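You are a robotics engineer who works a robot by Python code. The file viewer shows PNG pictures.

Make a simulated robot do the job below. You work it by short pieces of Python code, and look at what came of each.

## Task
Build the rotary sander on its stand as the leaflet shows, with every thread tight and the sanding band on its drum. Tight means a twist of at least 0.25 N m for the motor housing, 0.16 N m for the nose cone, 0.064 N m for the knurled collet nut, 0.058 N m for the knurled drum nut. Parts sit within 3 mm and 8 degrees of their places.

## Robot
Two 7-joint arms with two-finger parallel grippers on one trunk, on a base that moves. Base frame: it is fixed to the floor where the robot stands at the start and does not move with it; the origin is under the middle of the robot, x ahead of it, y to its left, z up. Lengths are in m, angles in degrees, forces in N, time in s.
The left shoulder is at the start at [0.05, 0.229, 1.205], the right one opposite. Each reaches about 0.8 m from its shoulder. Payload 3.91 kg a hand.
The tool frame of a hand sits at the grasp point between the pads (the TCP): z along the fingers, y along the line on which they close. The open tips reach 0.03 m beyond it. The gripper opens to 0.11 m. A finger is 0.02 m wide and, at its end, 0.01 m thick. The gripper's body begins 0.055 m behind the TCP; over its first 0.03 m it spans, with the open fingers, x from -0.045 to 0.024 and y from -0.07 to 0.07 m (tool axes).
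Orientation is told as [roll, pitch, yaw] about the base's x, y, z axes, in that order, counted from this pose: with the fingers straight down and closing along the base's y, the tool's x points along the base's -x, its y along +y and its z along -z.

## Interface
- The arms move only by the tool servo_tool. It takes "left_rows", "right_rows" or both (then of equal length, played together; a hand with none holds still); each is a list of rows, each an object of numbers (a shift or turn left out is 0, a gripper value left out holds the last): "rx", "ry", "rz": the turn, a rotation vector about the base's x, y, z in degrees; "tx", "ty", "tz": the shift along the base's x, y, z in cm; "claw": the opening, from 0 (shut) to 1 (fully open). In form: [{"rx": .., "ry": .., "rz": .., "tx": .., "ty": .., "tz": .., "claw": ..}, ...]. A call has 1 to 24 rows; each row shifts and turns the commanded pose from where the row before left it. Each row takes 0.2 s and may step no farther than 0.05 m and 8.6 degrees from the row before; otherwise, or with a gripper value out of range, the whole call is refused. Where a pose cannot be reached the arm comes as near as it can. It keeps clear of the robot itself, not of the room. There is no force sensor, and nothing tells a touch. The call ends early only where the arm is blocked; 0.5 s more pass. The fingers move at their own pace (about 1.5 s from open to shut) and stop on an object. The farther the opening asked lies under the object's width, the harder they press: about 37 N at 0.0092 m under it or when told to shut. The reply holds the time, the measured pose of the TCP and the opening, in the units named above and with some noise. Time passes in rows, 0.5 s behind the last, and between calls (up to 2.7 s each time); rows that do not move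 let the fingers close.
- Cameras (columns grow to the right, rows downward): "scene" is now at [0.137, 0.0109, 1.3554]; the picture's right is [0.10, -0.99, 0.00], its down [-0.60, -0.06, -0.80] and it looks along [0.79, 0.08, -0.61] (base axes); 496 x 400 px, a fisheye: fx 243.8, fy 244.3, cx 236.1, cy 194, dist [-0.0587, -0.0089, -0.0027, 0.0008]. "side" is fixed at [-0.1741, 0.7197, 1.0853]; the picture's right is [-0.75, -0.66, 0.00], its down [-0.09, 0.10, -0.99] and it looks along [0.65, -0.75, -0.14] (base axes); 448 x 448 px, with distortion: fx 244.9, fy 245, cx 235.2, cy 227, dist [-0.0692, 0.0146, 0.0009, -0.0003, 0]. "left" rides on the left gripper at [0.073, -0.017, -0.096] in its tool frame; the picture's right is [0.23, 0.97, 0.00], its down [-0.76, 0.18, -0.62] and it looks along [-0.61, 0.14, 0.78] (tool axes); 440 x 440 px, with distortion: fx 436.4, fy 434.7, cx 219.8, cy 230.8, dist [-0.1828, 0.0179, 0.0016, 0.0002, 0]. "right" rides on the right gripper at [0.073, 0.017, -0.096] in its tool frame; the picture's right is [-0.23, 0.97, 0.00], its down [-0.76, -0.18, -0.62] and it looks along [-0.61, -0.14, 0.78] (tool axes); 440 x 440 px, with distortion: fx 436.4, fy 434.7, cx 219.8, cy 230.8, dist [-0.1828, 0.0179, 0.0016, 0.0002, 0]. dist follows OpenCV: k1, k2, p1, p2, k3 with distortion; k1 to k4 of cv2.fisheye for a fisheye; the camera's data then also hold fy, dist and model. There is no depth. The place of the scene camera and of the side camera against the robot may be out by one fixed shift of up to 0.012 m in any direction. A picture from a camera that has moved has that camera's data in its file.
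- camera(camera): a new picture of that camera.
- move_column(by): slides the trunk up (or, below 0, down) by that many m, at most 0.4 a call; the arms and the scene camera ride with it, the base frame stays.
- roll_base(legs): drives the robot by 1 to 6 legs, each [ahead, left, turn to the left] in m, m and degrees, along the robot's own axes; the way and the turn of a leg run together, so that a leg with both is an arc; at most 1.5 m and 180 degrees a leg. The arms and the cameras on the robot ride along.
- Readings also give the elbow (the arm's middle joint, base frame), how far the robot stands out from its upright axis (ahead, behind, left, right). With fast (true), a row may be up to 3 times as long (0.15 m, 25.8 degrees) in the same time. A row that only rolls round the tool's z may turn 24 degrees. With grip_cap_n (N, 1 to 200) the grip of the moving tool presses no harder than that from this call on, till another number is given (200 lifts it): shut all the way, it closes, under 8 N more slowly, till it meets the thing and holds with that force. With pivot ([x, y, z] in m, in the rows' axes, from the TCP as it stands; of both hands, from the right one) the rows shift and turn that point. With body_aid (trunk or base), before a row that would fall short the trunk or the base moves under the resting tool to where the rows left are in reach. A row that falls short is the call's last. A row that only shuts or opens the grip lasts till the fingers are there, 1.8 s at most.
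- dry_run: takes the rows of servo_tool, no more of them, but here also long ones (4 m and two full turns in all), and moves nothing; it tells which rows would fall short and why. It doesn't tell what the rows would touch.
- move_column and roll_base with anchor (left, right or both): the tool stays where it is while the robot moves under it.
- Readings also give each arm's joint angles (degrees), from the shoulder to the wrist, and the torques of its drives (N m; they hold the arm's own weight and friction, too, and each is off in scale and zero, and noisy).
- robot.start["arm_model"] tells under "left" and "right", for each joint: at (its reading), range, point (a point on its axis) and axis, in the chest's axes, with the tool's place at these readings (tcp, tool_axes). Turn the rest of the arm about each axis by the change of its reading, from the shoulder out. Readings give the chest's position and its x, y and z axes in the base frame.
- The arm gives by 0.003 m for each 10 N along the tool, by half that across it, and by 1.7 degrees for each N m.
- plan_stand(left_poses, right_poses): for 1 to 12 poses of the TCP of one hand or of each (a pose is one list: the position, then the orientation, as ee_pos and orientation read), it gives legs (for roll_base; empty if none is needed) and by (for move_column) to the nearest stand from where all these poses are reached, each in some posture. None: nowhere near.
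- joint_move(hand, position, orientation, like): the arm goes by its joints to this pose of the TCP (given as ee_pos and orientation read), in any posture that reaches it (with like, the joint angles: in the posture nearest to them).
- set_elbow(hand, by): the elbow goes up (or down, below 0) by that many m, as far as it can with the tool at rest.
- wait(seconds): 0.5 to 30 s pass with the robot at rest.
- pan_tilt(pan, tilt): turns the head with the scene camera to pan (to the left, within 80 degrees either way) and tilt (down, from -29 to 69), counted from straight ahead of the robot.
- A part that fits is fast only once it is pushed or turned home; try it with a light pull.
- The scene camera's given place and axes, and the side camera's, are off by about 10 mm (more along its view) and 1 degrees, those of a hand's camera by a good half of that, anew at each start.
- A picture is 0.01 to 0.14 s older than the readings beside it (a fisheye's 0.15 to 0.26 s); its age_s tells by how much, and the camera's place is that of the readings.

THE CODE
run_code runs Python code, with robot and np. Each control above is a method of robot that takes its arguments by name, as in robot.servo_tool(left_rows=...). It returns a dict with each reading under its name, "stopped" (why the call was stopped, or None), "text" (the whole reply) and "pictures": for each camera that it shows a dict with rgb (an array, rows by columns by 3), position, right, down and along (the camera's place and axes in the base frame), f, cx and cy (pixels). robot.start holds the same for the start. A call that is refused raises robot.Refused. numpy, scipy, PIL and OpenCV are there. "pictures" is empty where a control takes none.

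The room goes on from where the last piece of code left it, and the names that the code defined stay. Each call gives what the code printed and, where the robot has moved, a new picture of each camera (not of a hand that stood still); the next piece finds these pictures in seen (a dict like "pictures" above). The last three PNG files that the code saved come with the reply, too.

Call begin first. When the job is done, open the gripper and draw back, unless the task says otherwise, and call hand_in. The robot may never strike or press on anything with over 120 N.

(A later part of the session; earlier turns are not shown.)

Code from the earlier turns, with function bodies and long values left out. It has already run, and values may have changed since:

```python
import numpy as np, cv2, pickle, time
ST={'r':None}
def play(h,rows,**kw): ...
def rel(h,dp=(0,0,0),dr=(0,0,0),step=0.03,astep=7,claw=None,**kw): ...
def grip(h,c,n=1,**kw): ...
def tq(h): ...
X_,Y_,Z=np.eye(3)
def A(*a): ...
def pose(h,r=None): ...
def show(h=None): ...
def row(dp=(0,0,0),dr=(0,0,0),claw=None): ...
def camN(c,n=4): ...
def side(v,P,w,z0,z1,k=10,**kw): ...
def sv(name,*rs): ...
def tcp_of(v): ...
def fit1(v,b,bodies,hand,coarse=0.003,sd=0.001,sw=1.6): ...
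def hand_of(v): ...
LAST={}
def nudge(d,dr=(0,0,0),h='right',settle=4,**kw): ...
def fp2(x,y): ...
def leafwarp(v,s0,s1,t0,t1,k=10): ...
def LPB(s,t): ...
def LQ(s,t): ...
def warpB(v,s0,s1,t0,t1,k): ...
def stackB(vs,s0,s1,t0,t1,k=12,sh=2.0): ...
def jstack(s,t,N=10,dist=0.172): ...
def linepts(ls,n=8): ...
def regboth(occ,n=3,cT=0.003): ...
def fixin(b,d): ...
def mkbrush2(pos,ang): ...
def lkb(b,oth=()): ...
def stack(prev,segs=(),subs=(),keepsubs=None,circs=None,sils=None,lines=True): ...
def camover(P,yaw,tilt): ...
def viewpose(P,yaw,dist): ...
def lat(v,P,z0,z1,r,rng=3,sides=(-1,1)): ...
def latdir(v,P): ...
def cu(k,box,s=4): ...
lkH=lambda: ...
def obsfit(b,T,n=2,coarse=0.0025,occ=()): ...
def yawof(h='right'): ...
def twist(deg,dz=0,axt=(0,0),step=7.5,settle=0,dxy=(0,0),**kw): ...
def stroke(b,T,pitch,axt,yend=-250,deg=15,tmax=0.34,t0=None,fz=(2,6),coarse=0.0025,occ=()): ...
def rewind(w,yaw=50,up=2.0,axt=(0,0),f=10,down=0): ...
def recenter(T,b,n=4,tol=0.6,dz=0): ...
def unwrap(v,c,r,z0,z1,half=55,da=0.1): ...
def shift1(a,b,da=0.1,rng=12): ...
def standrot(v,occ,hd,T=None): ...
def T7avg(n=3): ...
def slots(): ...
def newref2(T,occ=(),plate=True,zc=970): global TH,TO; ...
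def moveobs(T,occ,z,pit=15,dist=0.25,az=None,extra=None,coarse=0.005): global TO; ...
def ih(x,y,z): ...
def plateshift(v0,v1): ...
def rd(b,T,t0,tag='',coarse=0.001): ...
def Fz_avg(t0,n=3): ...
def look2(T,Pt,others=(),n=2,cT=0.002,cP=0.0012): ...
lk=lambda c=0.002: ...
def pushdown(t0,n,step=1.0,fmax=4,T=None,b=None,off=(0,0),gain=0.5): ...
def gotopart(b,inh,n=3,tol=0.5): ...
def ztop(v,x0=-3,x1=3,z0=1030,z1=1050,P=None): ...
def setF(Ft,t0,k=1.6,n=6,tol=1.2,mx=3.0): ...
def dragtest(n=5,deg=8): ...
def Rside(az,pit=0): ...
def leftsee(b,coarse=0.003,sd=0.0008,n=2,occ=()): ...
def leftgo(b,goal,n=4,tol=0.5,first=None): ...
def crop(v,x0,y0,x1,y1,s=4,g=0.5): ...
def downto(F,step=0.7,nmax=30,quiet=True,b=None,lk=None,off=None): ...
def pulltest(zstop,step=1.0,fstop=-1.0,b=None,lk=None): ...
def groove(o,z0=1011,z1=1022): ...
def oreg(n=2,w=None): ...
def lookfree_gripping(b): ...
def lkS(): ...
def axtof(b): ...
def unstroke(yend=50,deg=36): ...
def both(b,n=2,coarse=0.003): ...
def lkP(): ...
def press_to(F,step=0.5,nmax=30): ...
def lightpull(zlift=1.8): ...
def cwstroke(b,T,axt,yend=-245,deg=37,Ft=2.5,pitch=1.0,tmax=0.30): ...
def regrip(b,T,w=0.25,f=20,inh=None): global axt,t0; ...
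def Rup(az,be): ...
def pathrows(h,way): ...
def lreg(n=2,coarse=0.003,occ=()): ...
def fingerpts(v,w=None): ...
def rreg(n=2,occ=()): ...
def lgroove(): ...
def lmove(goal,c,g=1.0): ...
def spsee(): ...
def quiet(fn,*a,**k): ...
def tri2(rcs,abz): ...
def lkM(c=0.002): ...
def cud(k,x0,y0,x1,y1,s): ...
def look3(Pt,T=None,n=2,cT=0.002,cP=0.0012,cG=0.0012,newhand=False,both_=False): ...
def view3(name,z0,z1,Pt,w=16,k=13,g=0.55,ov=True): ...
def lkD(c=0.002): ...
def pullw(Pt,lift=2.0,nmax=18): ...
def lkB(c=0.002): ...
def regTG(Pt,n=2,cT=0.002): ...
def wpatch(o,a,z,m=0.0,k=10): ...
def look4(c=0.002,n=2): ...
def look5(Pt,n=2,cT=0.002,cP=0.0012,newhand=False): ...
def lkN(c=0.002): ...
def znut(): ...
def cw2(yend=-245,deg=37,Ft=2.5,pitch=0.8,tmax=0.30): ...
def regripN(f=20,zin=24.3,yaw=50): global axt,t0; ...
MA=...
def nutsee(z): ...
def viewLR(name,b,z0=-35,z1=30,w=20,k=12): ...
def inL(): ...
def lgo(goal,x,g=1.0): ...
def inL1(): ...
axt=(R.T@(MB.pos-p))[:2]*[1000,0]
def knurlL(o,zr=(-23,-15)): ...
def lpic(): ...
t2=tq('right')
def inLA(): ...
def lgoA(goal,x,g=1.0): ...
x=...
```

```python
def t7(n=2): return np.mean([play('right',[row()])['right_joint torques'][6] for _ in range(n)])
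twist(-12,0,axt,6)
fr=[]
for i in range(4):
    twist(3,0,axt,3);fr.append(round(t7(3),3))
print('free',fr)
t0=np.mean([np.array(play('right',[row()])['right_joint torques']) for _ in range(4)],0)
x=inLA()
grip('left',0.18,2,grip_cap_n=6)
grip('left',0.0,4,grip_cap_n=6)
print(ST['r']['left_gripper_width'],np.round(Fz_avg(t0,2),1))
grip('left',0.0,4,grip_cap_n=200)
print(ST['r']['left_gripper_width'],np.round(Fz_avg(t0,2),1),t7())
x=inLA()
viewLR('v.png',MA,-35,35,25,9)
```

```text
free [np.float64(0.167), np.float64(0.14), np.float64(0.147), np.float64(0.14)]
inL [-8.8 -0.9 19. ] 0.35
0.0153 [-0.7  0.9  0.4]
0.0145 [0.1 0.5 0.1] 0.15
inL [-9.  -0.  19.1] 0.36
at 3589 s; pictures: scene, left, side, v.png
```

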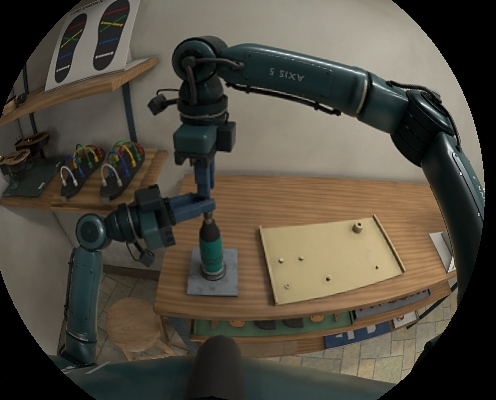

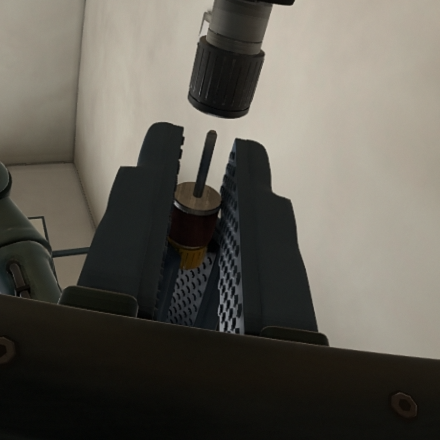

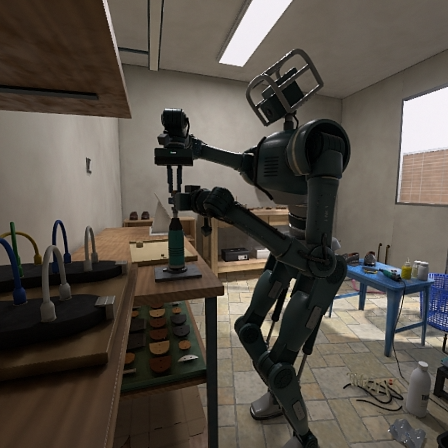

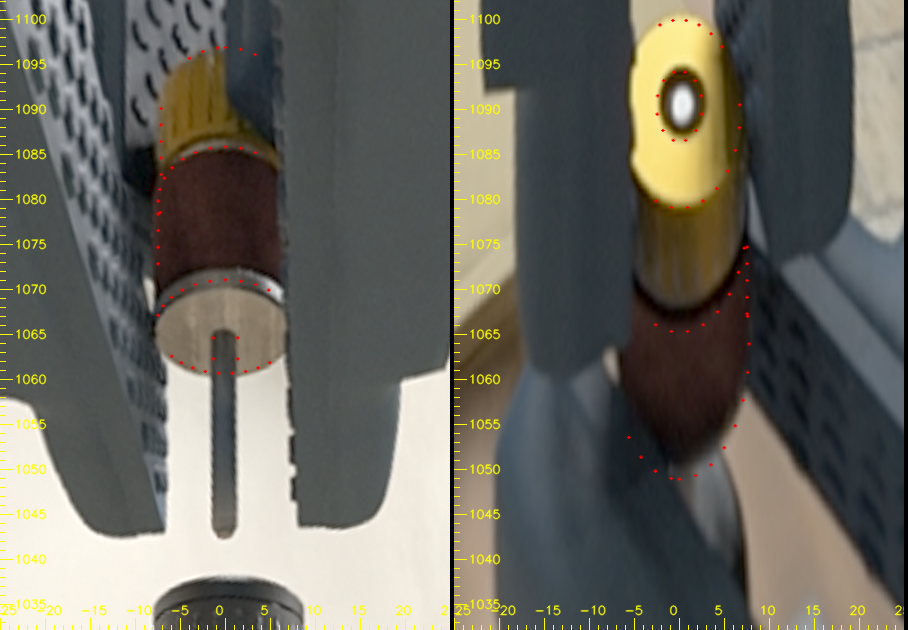

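```python
ims=[side(lpic(),MA.pos,10,MA.pos[2]*1000-10,MA.pos[2]*1000+8,16)]
for i in range(8):
    twist(3,0,axt,3);v=t7(3);print(i,round(yawof(),1),round(v,3),ST['r']['left_gripper_width'],np.round(Fz_avg(t0,1),1))
    if v>0.31: break
ims.append(side(lpic(),MA.pos,10,MA.pos[2]*1000-10,MA.pos[2]*1000+8,16))
sv('v.png',*ims)
x=inLA()
```

```text
0 -105.1 0.213 0.0145 [-0.2  0.5  0.1]
1 -107.7 0.223 0.0145 [-0.3  0.  -1.6]
2 -111.1 0.223 0.0145 [ 0.1 -0.  -1.4]
3 -113.7 0.21 0.0145 [ 0.1  0.1 -0.4]
4 -116.7 0.227 0.0145 [-1.9  0.5 -0. ]
5 -120.1 0.203 0.0145 [-0.6 -0.2 -0.3]
6 -122.9 0.197 0.0145 [-0.1 -0.9 -0.3]
7 -126.1 0.22 0.0145 [-2.3 -2.2  0.1]
inL [-8.   0.2 19.1] 0.34
at 3602 s; pictures: scene, right, left, side, v.png
```

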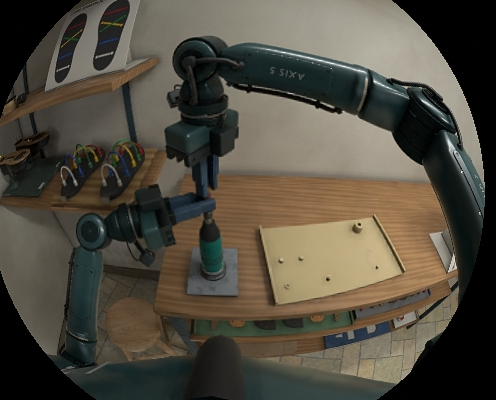

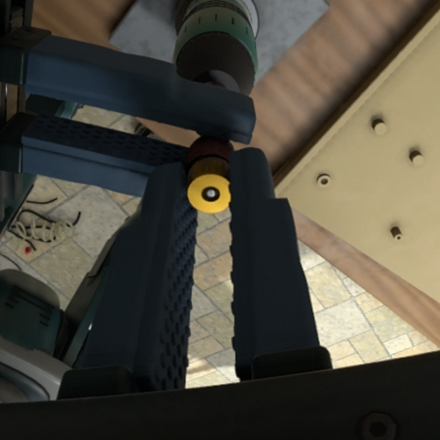

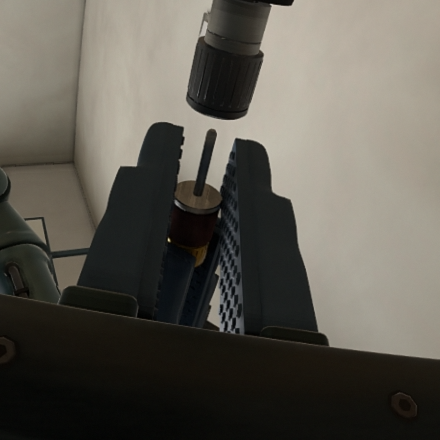

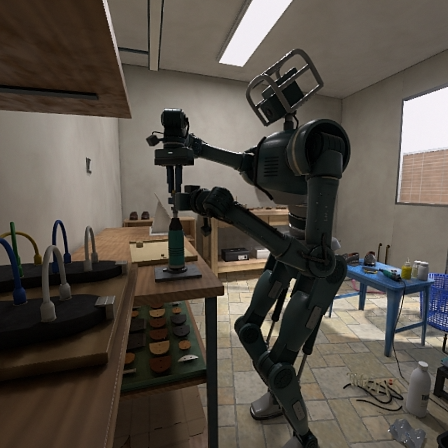

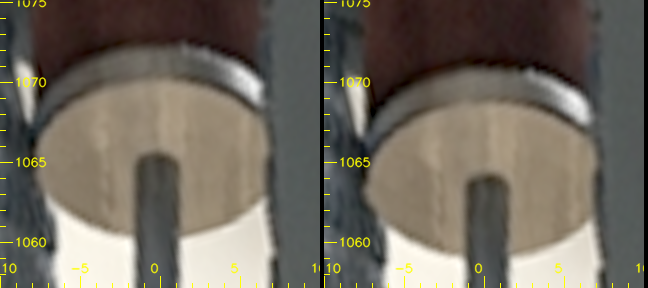

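```python
for i in range(10):
    nudge(Z*0.0004,settle=0);twist(3,0,axt,3);v=t7(3);x=quiet(inLA)
    print(i,round(yawof(),1),round(v,3),ST['r']['left_gripper_width'],np.round(Fz_avg(t0,1),1),np.round(x,1) if x is not None else x)
    if v>0.27 or ST['r']['left_gripper_width']<0.0140: break
viewLR('v.png',MA,-35,35,25,9)
```

```text
0 -128.9 0.21 0.0145 [-2.8 -0.5 -0.5] [-8.4  0.3 19.7]
1 -131.9 0.203 0.0145 [-1.1 -0.6 -2.2] [-8.4  0.3 19.7]
2 -134.8 0.177 0.0145 [-0.3 -2.  -2.7] [-8.2  0.3 19.4]
3 -137.9 0.197 0.0145 [ 1.1 -3.5 -2.6] [-8.   0.3 18.9]
4 -140.8 0.18 0.0145 [ 0.2 -1.9 -2.3] [-8.6 -0.3 19.7]
5 -143.7 0.203 0.0145 [ 0.6 -2.2 -3.6] [-9.9  2.2 20.1]
6 -147.0 0.18 0.0145 [ 0.3 -2.3 -5. ] [-9.   1.2 18.8]
7 -150.0 0.193 0.0145 [-0.8 -1.9 -5.6] [-8.2  0.5 19.1]
8 -152.6 0.21 0.0145 [ 0.3 -2.3 -5.8] [-8.6  0.2 19.8]
9 -155.6 0.213 0.0145 [-1.5 -2.2 -5.9] [-8.3  0.1 19.4]
at 3624 s; pictures: scene, right, left, side, v.png
```

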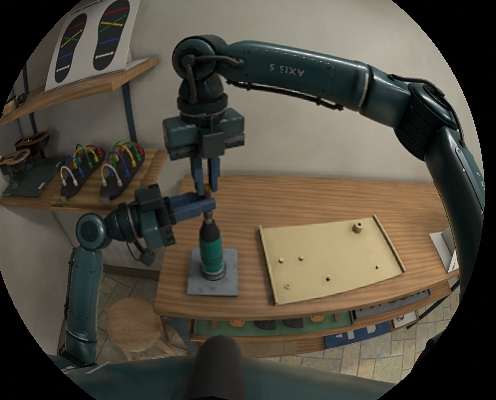

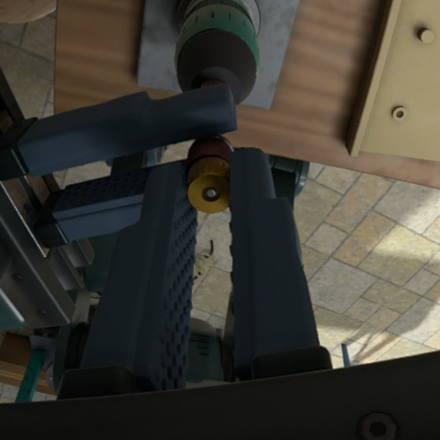

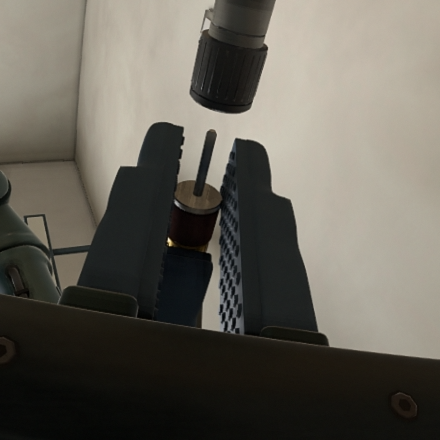

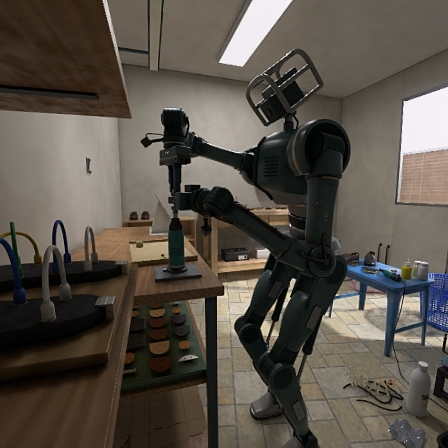

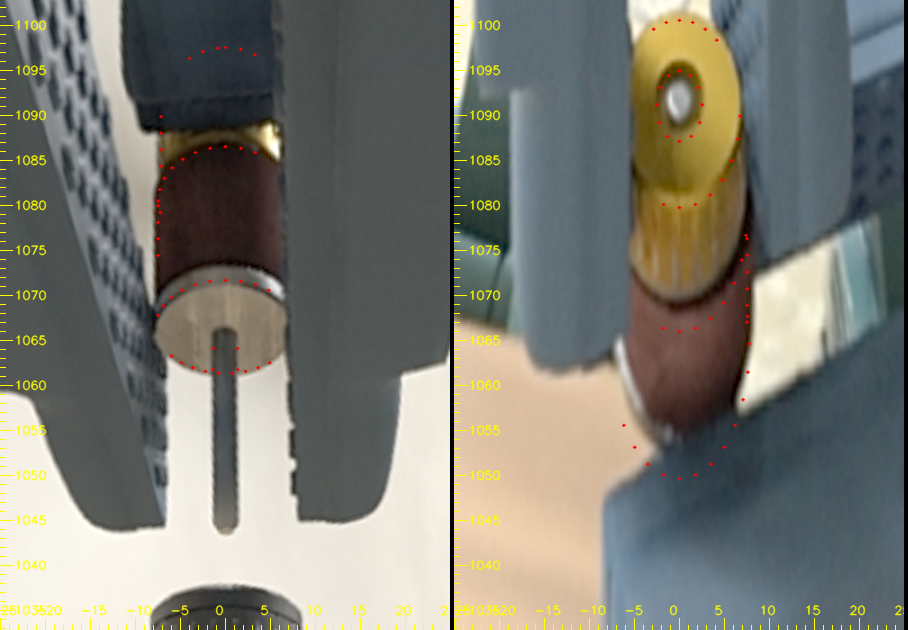

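```python
nudge(-Z*0.003)
print(np.round(Fz_avg(t0,1),1))
grip('left',0.22,3)
twist(-60,0,axt,7.5);twist(6,0,axt,3)
x=inLA()
for i in range(4):
    if abs(x[0]+10.2)<0.35 and abs(x[1])<0.8: break
    x=lgoA((-10.2,0,20),x,1.0 if i==0 else 0.7)
t0=np.mean([np.array(play('right',[row()])['right_joint torques']) for _ in range(4)],0);print(t0,yawof())
viewLR('v.png',MA,-25,25,18,12)
```

```text
[-0.8 -0.8 -2.5]
inL [-9.8 -0.1 18.3] 0.38
inL [-9.2 -0.6 19.2] 0.4
inL [-9.7  0.4 20.3] 0.37
inL [-10.8   0.3  20.2] 0.37
inL [-9.3 -0.2 20.4] 0.42
[12.0125  1.11    4.7225 -1.6625 -0.03    0.07    0.1475] -101.8
at 3634 s; pictures: scene, right, left, side, v.png
```

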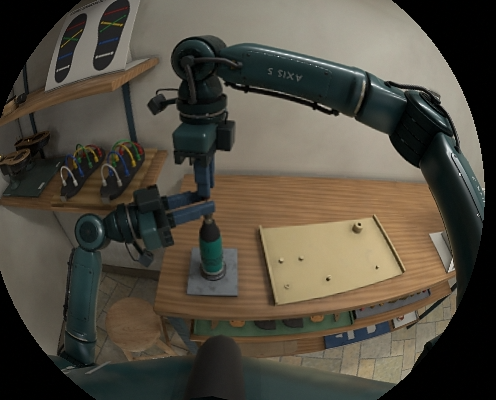

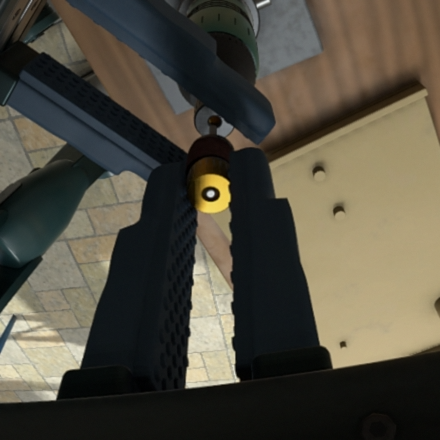

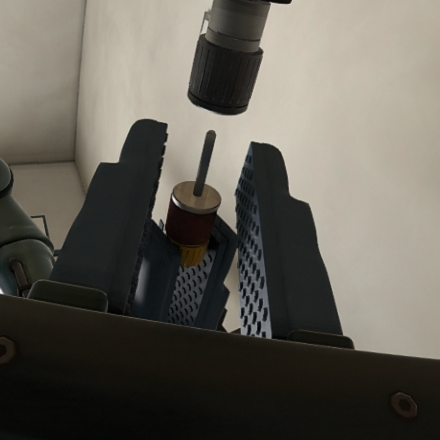

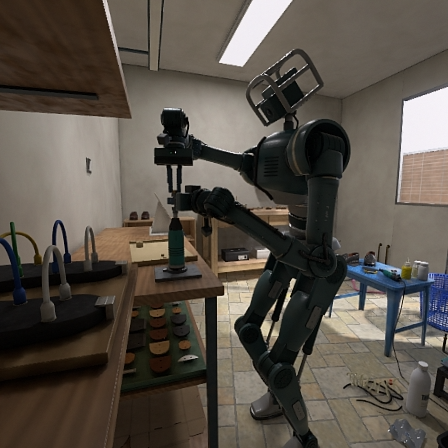

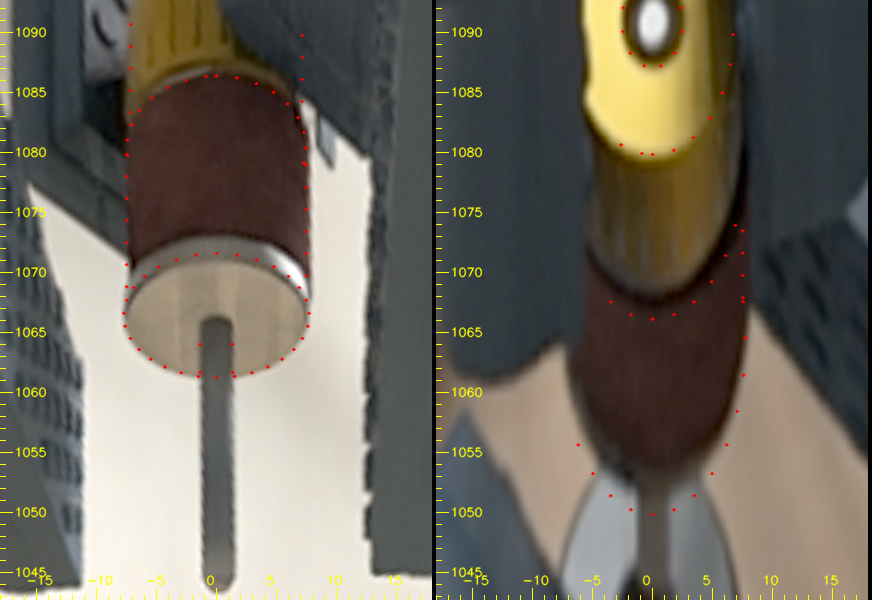

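```python
for i in range(5):
    nudge(Z*0.0005);x=inLA()
    if x[0]<-9.9: break
twist(1.5,0,axt,3)
x=inLA()
t0=np.mean([np.array(play('right',[row()])['right_joint torques']) for _ in range(4)],0);print(t0,yawof())
grip('left',0.11,5,grip_cap_n=6)
print(ST['r']['left_gripper_width'],np.round(Fz_avg(t0,2),1))
if ST['r']['left_gripper_width']>0.0135:
    grip('left',0.05,4,grip_cap_n=200)
    print(ST['r']['left_gripper_width'],np.round(Fz_avg(t0,2),1),t7())
    x=inLA()
    for i in range(5):
        twist(2.5,0,axt,3);v=t7(3);print(i,round(yawof(),1),round(v,3),ST['r']['left_gripper_width'],np.round(Fz_avg(t0,1),1))
        if v>0.28 or ST['r']['left_gripper_width']<0.012: break
    x=inLA()
viewLR('v.png',MA,-25,25,18,12)
```

```text
inL [-9.3 -0.2 20.4] 0.42
inL [-10.3  -0.1  20.4] 0.41
inL [-10.   -0.2  20.2] 0.43
[12.0425  1.0425  4.755  -1.69   -0.0375  0.0775  0.1375] -103.30000000000001
0.0147 [0.2 0.  0.3]
0.0141 [ 0.  -0.   0.5] 0.13
inL [-10.1  -0.2  20.3] 0.46
0 -105.6 0.24 0.0141 [ 0.2 -2.6 -0.1]
1 -108.6 0.223 0.0141 [ 0.6 -2.8  0.1]
2 -111.0 0.233 0.0141 [ 0.3 -1.1  0.2]
3 -113.3 0.233 0.0141 [-0.2 -0.6  0.2]
4 -116.1 0.26 0.0141 [ 0.  -0.5  0.4]
inL [-10.2  -0.2  20.5] 0.41
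at 3651 s; pictures: scene, right, left, side, v.png
```

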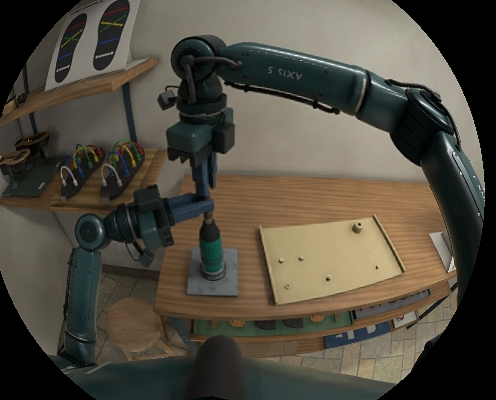

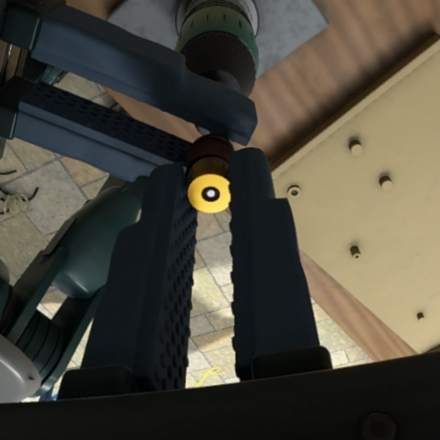

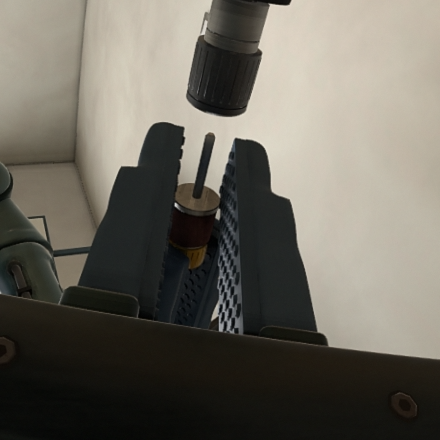

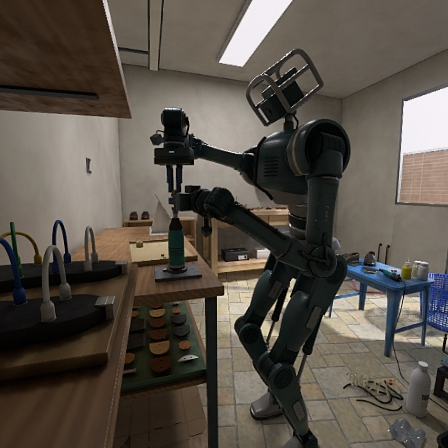

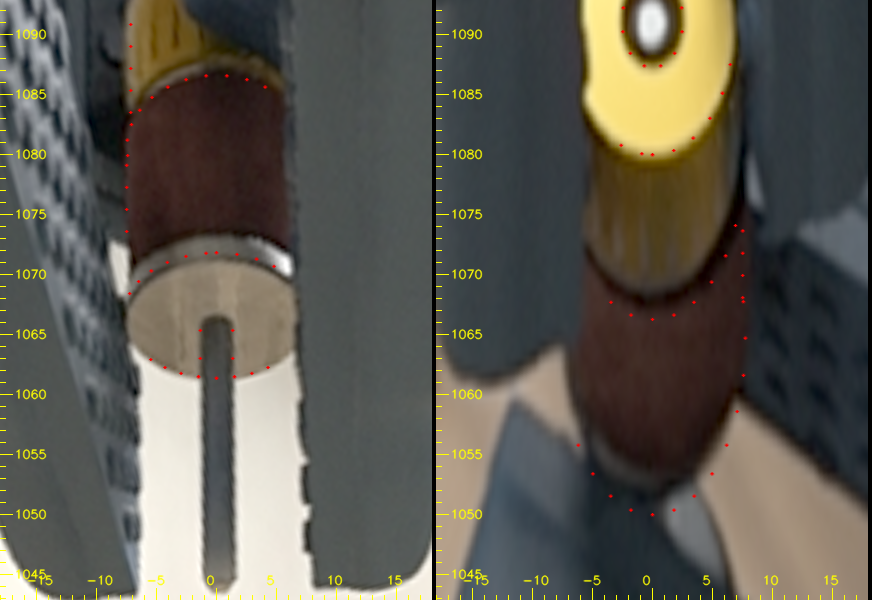

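```python
grip('left',0.03,3,grip_cap_n=200)
print(ST['r']['left_gripper_width'])
vs=[]
for i in range(7):
    twist(3,0,axt,3);v=t7(4);vs.append(v);print(i,round(yawof(),1),round(v,3),ST['r']['left_gripper_width'],ST['r']['right_gripper_width'],np.round(Fz_avg(t0,1),1))
    if v>0.30 or ST['r']['left_gripper_width']<0.012: break
x=inLA()
viewLR('v.png',MA,-25,30,18,12)
```

```text
0.0141
0 -118.7 0.218 0.0141 0.0131 [ 0.5 -2.4  0.4]
1 -121.6 0.238 0.0141 0.0131 [ 0.3 -3.   0.3]
2 -124.9 0.238 0.0141 0.0131 [ 0.3 -3.2  0.2]
3 -127.8 0.19 0.0141 0.0131 [ 0.1 -3.3  0. ]
4 -130.8 0.232 0.0141 0.0131 [-1.3 -3.8 -0.3]
5 -133.7 0.227 0.0141 0.0131 [-0.7 -3.1 -0.9]
6 -136.7 0.24 0.0141 0.0131 [-2.3 -3.2 -0.6]
inL [-10.9   0.1  22. ] 0.32
at 3666 s; pictures: scene, right, side, v.png
```

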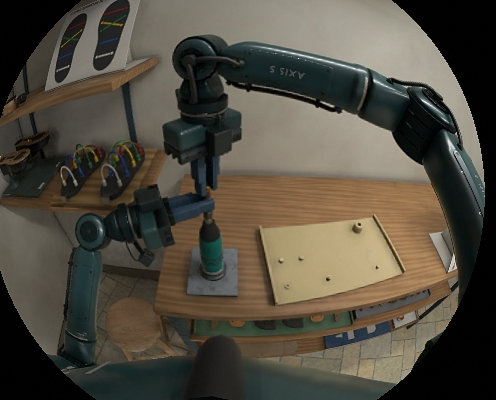

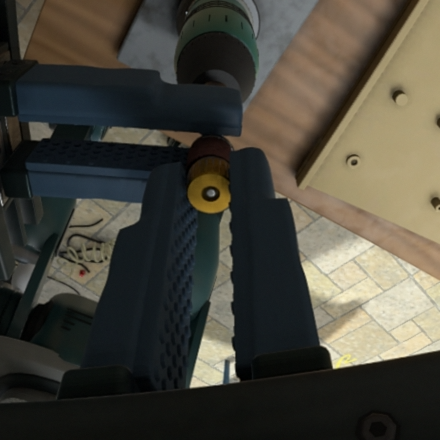

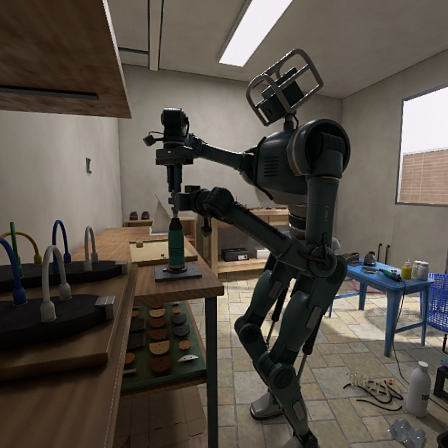

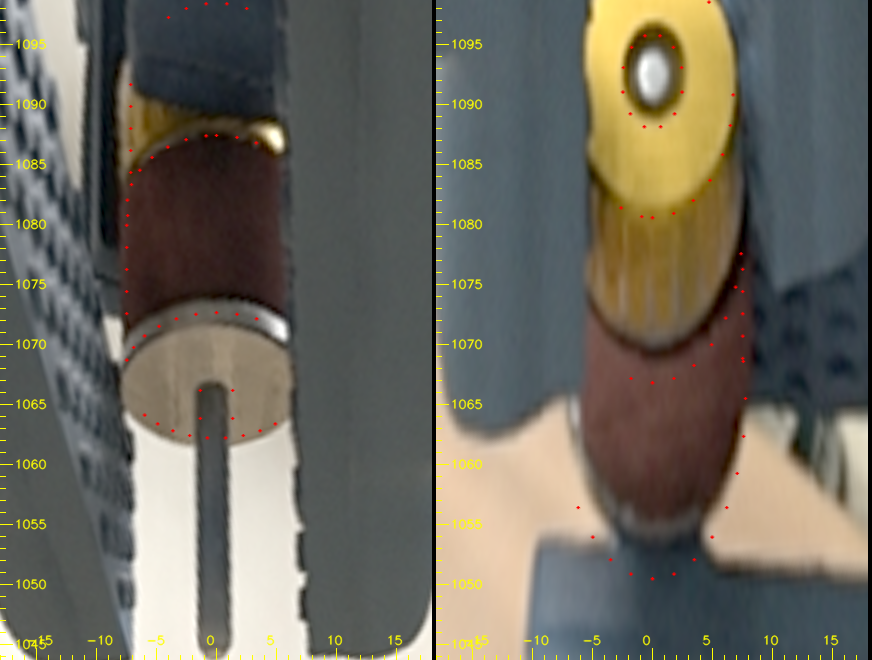

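```python
import cv2
def rcrop():
    h=camN('right',3);im=np.asarray(h['rgb']).astype(np.uint8)[160:225,180:240]
    im=cv2.resize(im,None,fx=7,fy=7,interpolation=cv2.INTER_CUBIC).astype(float);im=np.clip(255*(im/ max(60,np.percentile(im,97)))**0.7,0,255).astype(np.uint8);return im
ims=[rcrop()]
for i in range(3):
    twist(4,0,axt,4);print(round(t7(4),3));ims.append(rcrop())
from PIL import Image
Image.fromarray(np.hstack(ims)).save('v.png')
```

```text
0.232
0.21
0.212
at 3672 s; pictures: scene, right, left, side, v.png
```

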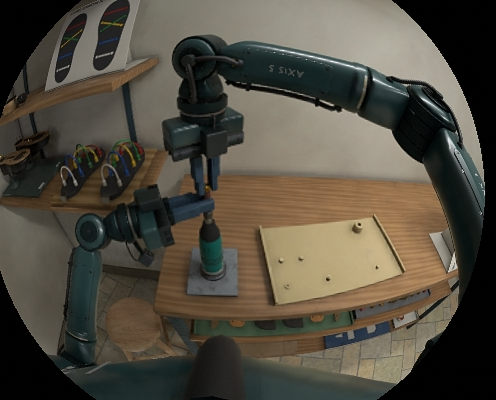

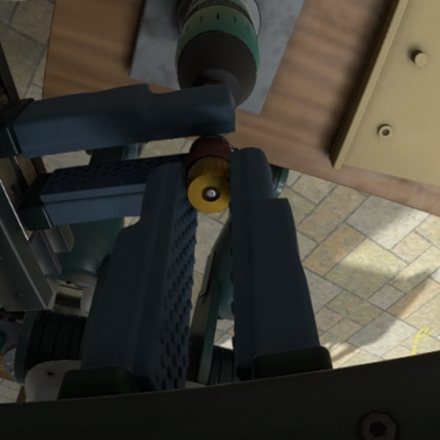

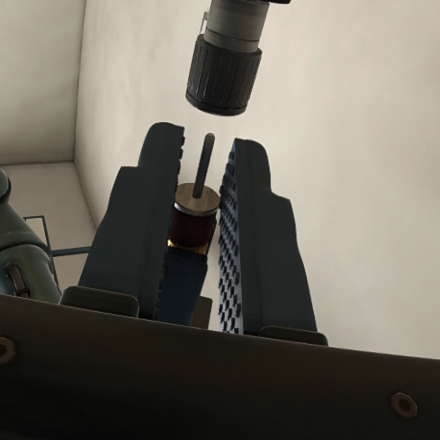

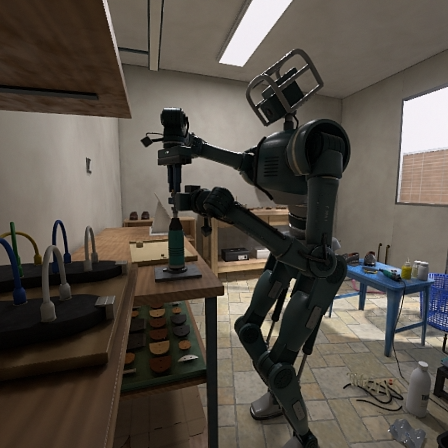

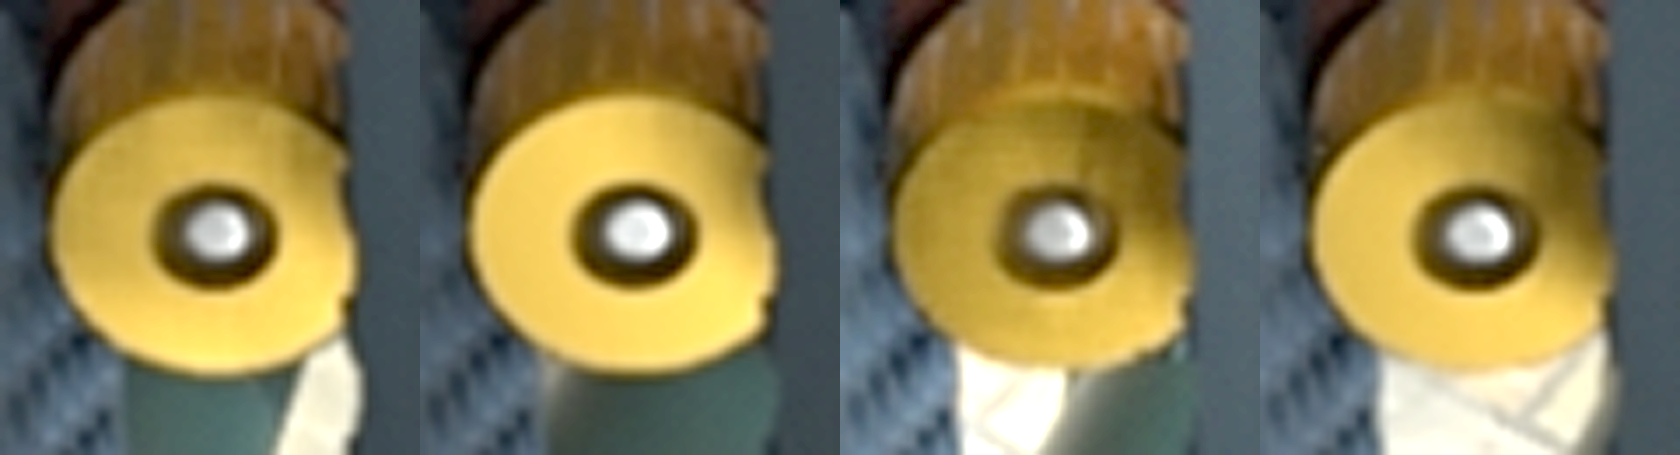

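```python
def ser(n): return np.array([play('right',[row()])['right_joint torques'][6] for _ in range(n)])
twist(3,0,axt,3)
a=ser(10);print('loaded',a,a.mean())
grip('left',0.11,2);b=ser(5);print('part',ST['r']['left_gripper_width'],b.mean())
grip('left',0.2,2)
b=ser(10);print('open',b,b.mean())
cw=[];ccw=[]
for i in range(5): twist(3,0,axt,3);cw.append(ser(2))
for i in range(5): twist(-3,0,axt,3);ccw.append(ser(2))
print('cw',np.array(cw).T,np.mean(cw),'ccw',np.array(ccw).T,np.mean(ccw),yawof())
```

```text
loaded [0.26 0.21 0.18 0.17 0.19 0.18 0.19 0.19 0.18 0.17] 0.19199999999999998
part 0.0144 0.15000000000000002
open [0.14 0.17 0.15 0.16 0.15 0.14 0.14 0.13 0.13 0.15] 0.146
cw [[0.13 0.11 0.13 0.11 0.08]
 [0.15 0.13 0.16 0.17 0.12]] 0.129 ccw [[0.18 0.2  0.16 0.19 0.18]
 [0.18 0.16 0.16 0.17 0.13]] 0.17099999999999999 -152.1
at 3692 s; pictures: scene, right, left, side
```

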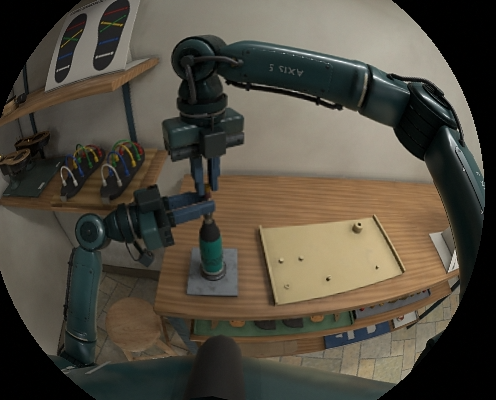

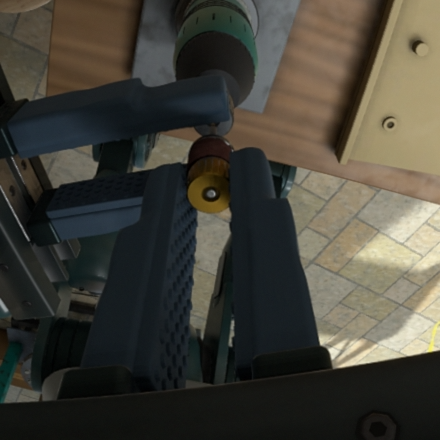

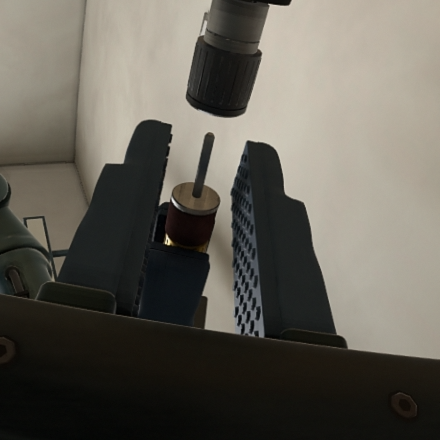

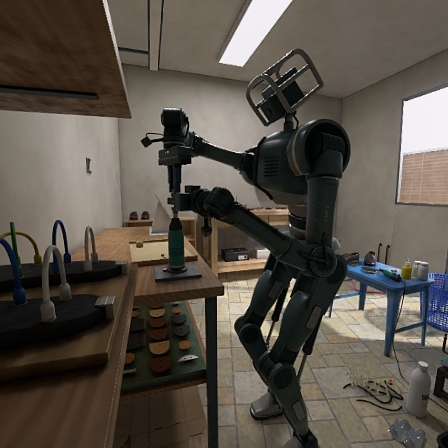

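```python
twist(-45,0,axt,7.5);twist(6,0,axt,3)
x=inLA()
for i in range(4):
    if x[0]>-9.8: nudge(-Z*0.0+Z*0.0005)
    elif x[0]<-10.6: nudge(-Z*0.0005)
    else: break
    x=inLA()
t0=np.mean([np.array(play('right',[row()])['right_joint torques']) for _ in range(4)],0)
grip('left',0.11,5,grip_cap_n=6);print(ST['r']['left_gripper_width'])
if ST['r']['left_gripper_width']>0.0135:
    grip('left',0.03,4,grip_cap_n=200);print(ST['r']['left_gripper_width'],np.round(Fz_avg(t0,2),1))
    for i in range(6):
        twist(6,0,axt,3);a=tq('right')[6];b=ser(2);print(round(yawof(),1),a,b,ST['r']['left_gripper_width'])
    x=inLA()
```

```text
inL [-11.3   0.2  20.7] 0.36
inL [-11.3   0.2  20.7] 0.34
inL [-10.3   0.3  20.9] 0.35
0.0145
0.0139 [-0.1 -0.6  0.1]
-119.1 0.29 [0.26 0.19] 0.0139
-124.9 0.25 [0.26 0.17] 0.0139
-131.0 0.26 [0.2  0.19] 0.0139
-136.6 0.23 [0.19 0.2 ] 0.0139
-143.1 0.3 [0.24 0.21] 0.0139
-149.0 0.29 [0.26 0.22] 0.0139
inL [-10.6   0.2  22. ] 0.3
at 3714 s; pictures: scene, right, left, side
```

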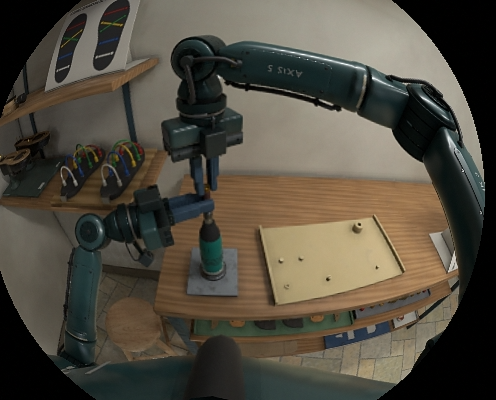

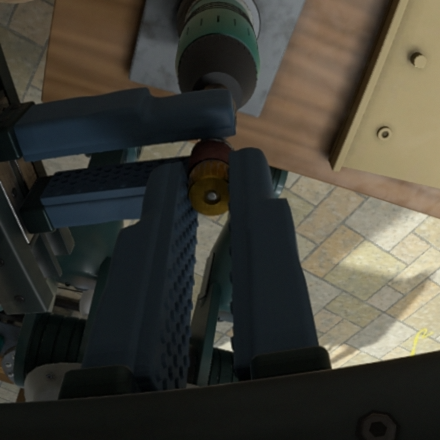

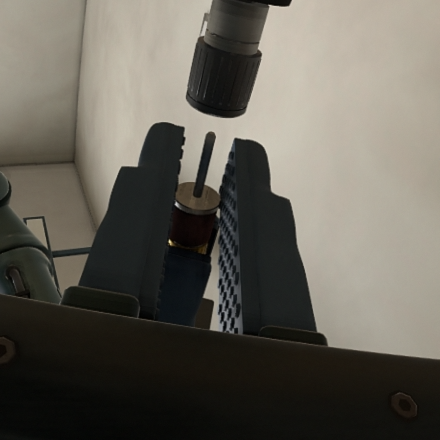

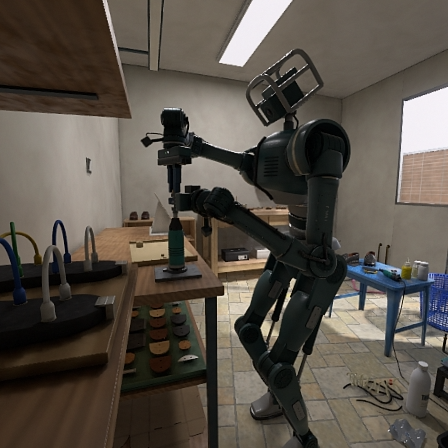

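```python
grip('left',0.3,3)
fr=[]
for i in range(6):
    twist(6,0,axt,3);a=tq('right')[6];b=ser(1);fr.append((a,b[0]))
print(np.array(fr).T,np.mean(fr,0),yawof())
twist(-85,0,axt,7.5)
x=both(MA,2,0.003);x=both(MA,2,0.002)
viewLR('v.png',MA,-35,35,20,10)
```

```text
[[0.16 0.18 0.13 0.11 0.17 0.15]
 [0.12 0.12 0.12 0.11 0.1  0.11]] [0.15   0.1133] -184.79999999999995
inL [-10.3   0.1  21.4] inR [ 0.8  0.3 43.6] [0.37, 0.53] [0.22, 0.22]
inL [-10.3   0.2  21.4] inR [ 0.8  0.3 43.6] [0.39, 0.53] [0.21, 0.21]
at 3724 s; pictures: scene, right, left, side, v.png
```

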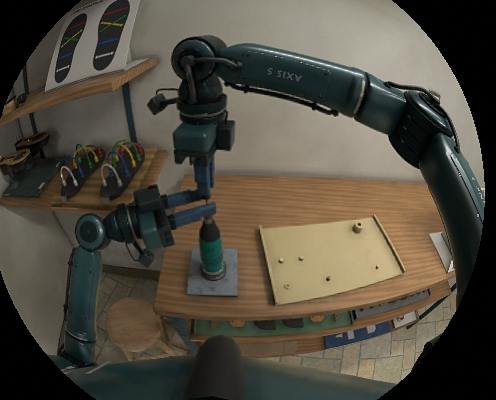

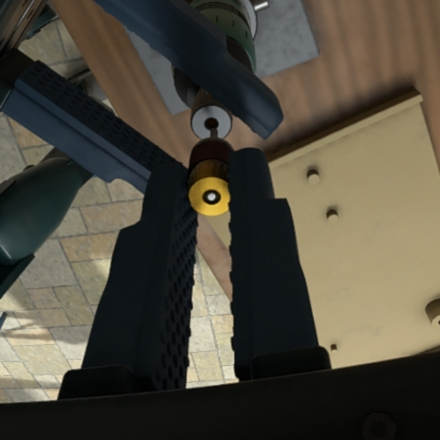

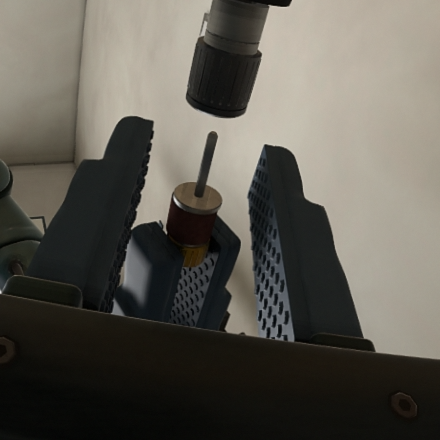

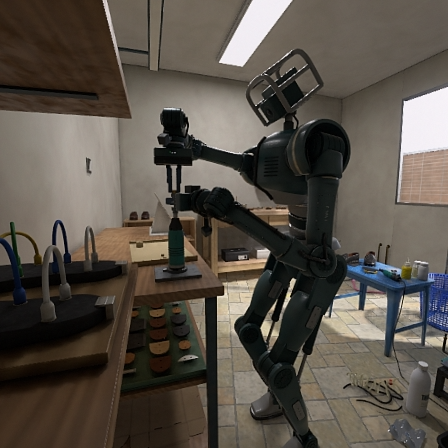

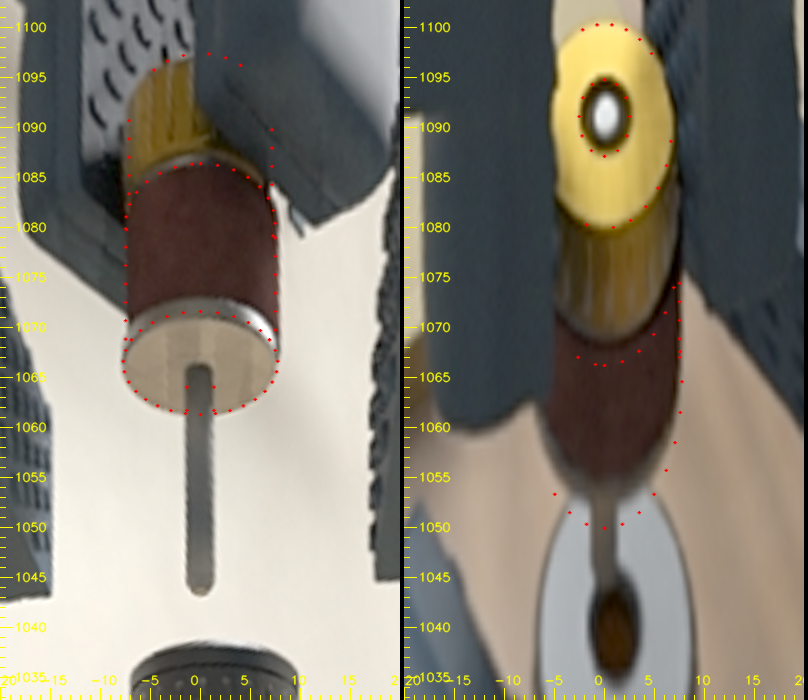

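```python
def shank(o,c,zs):
    k=12;w=8;z0=c[2]*1000-30;z1=c[2]*1000+30
    im=np.asarray(side(o,c,w,z0,z1,k)).astype(float);g=im.mean(2);out=[]
    for z in zs:
        r=int((z1-(c[2]*1000+z))*k);row_=g[r-10:r+11].mean(0);xs=(np.arange(len(row_))-len(row_)/2+0.5)/k
        m=np.abs(xs)<3.8;bg=np.percentile(row_[m],90);d=np.clip(bg-row_-0.25*(bg-row_[m].min()),0,None)*m
        d=np.minimum(d,0.4*d.max());out.append((d*xs).sum()/d.sum())
    return np.array(out)
ims=[]
for dy in [0,-45,-45,-45]:
    if dy: twist(dy,0,axt,7.5);play('right',[row()])
    o=lpic();s=shank(o,MA.pos,[-9,-14,-20]);print(round(yawof()),np.round(s,2),'tilt',round(np.degrees((s[2]-s[0])/11),1))
    z=MA.pos[2]*1000;ims.append(side(o,MA.pos,12,z-38,z+32,9))
sv('v.png',*ims);show()
```

```text
Traceback (most recent call last):
  File "code359", line 12, in <module>
    o=lpic();s=shank(o,MA.pos,[-9,-14,-20]);print(round(yawof()),np.round(s,2),'tilt',round(np.degrees((s[2]-s[0])/11),1))
               ~~~~~^^^^^^^^^^^^^^^^^^^^^^^
  File "code359", line 3, in shank
    im=np.asarray(side(o,c,w,z0,z1,k)).astype(float);g=im.mean(2);out=[]
TypeError: float() argument must be a string or a real number, not 'Rect'
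at 3724 s; pictures: none, as the robot has not moved
```

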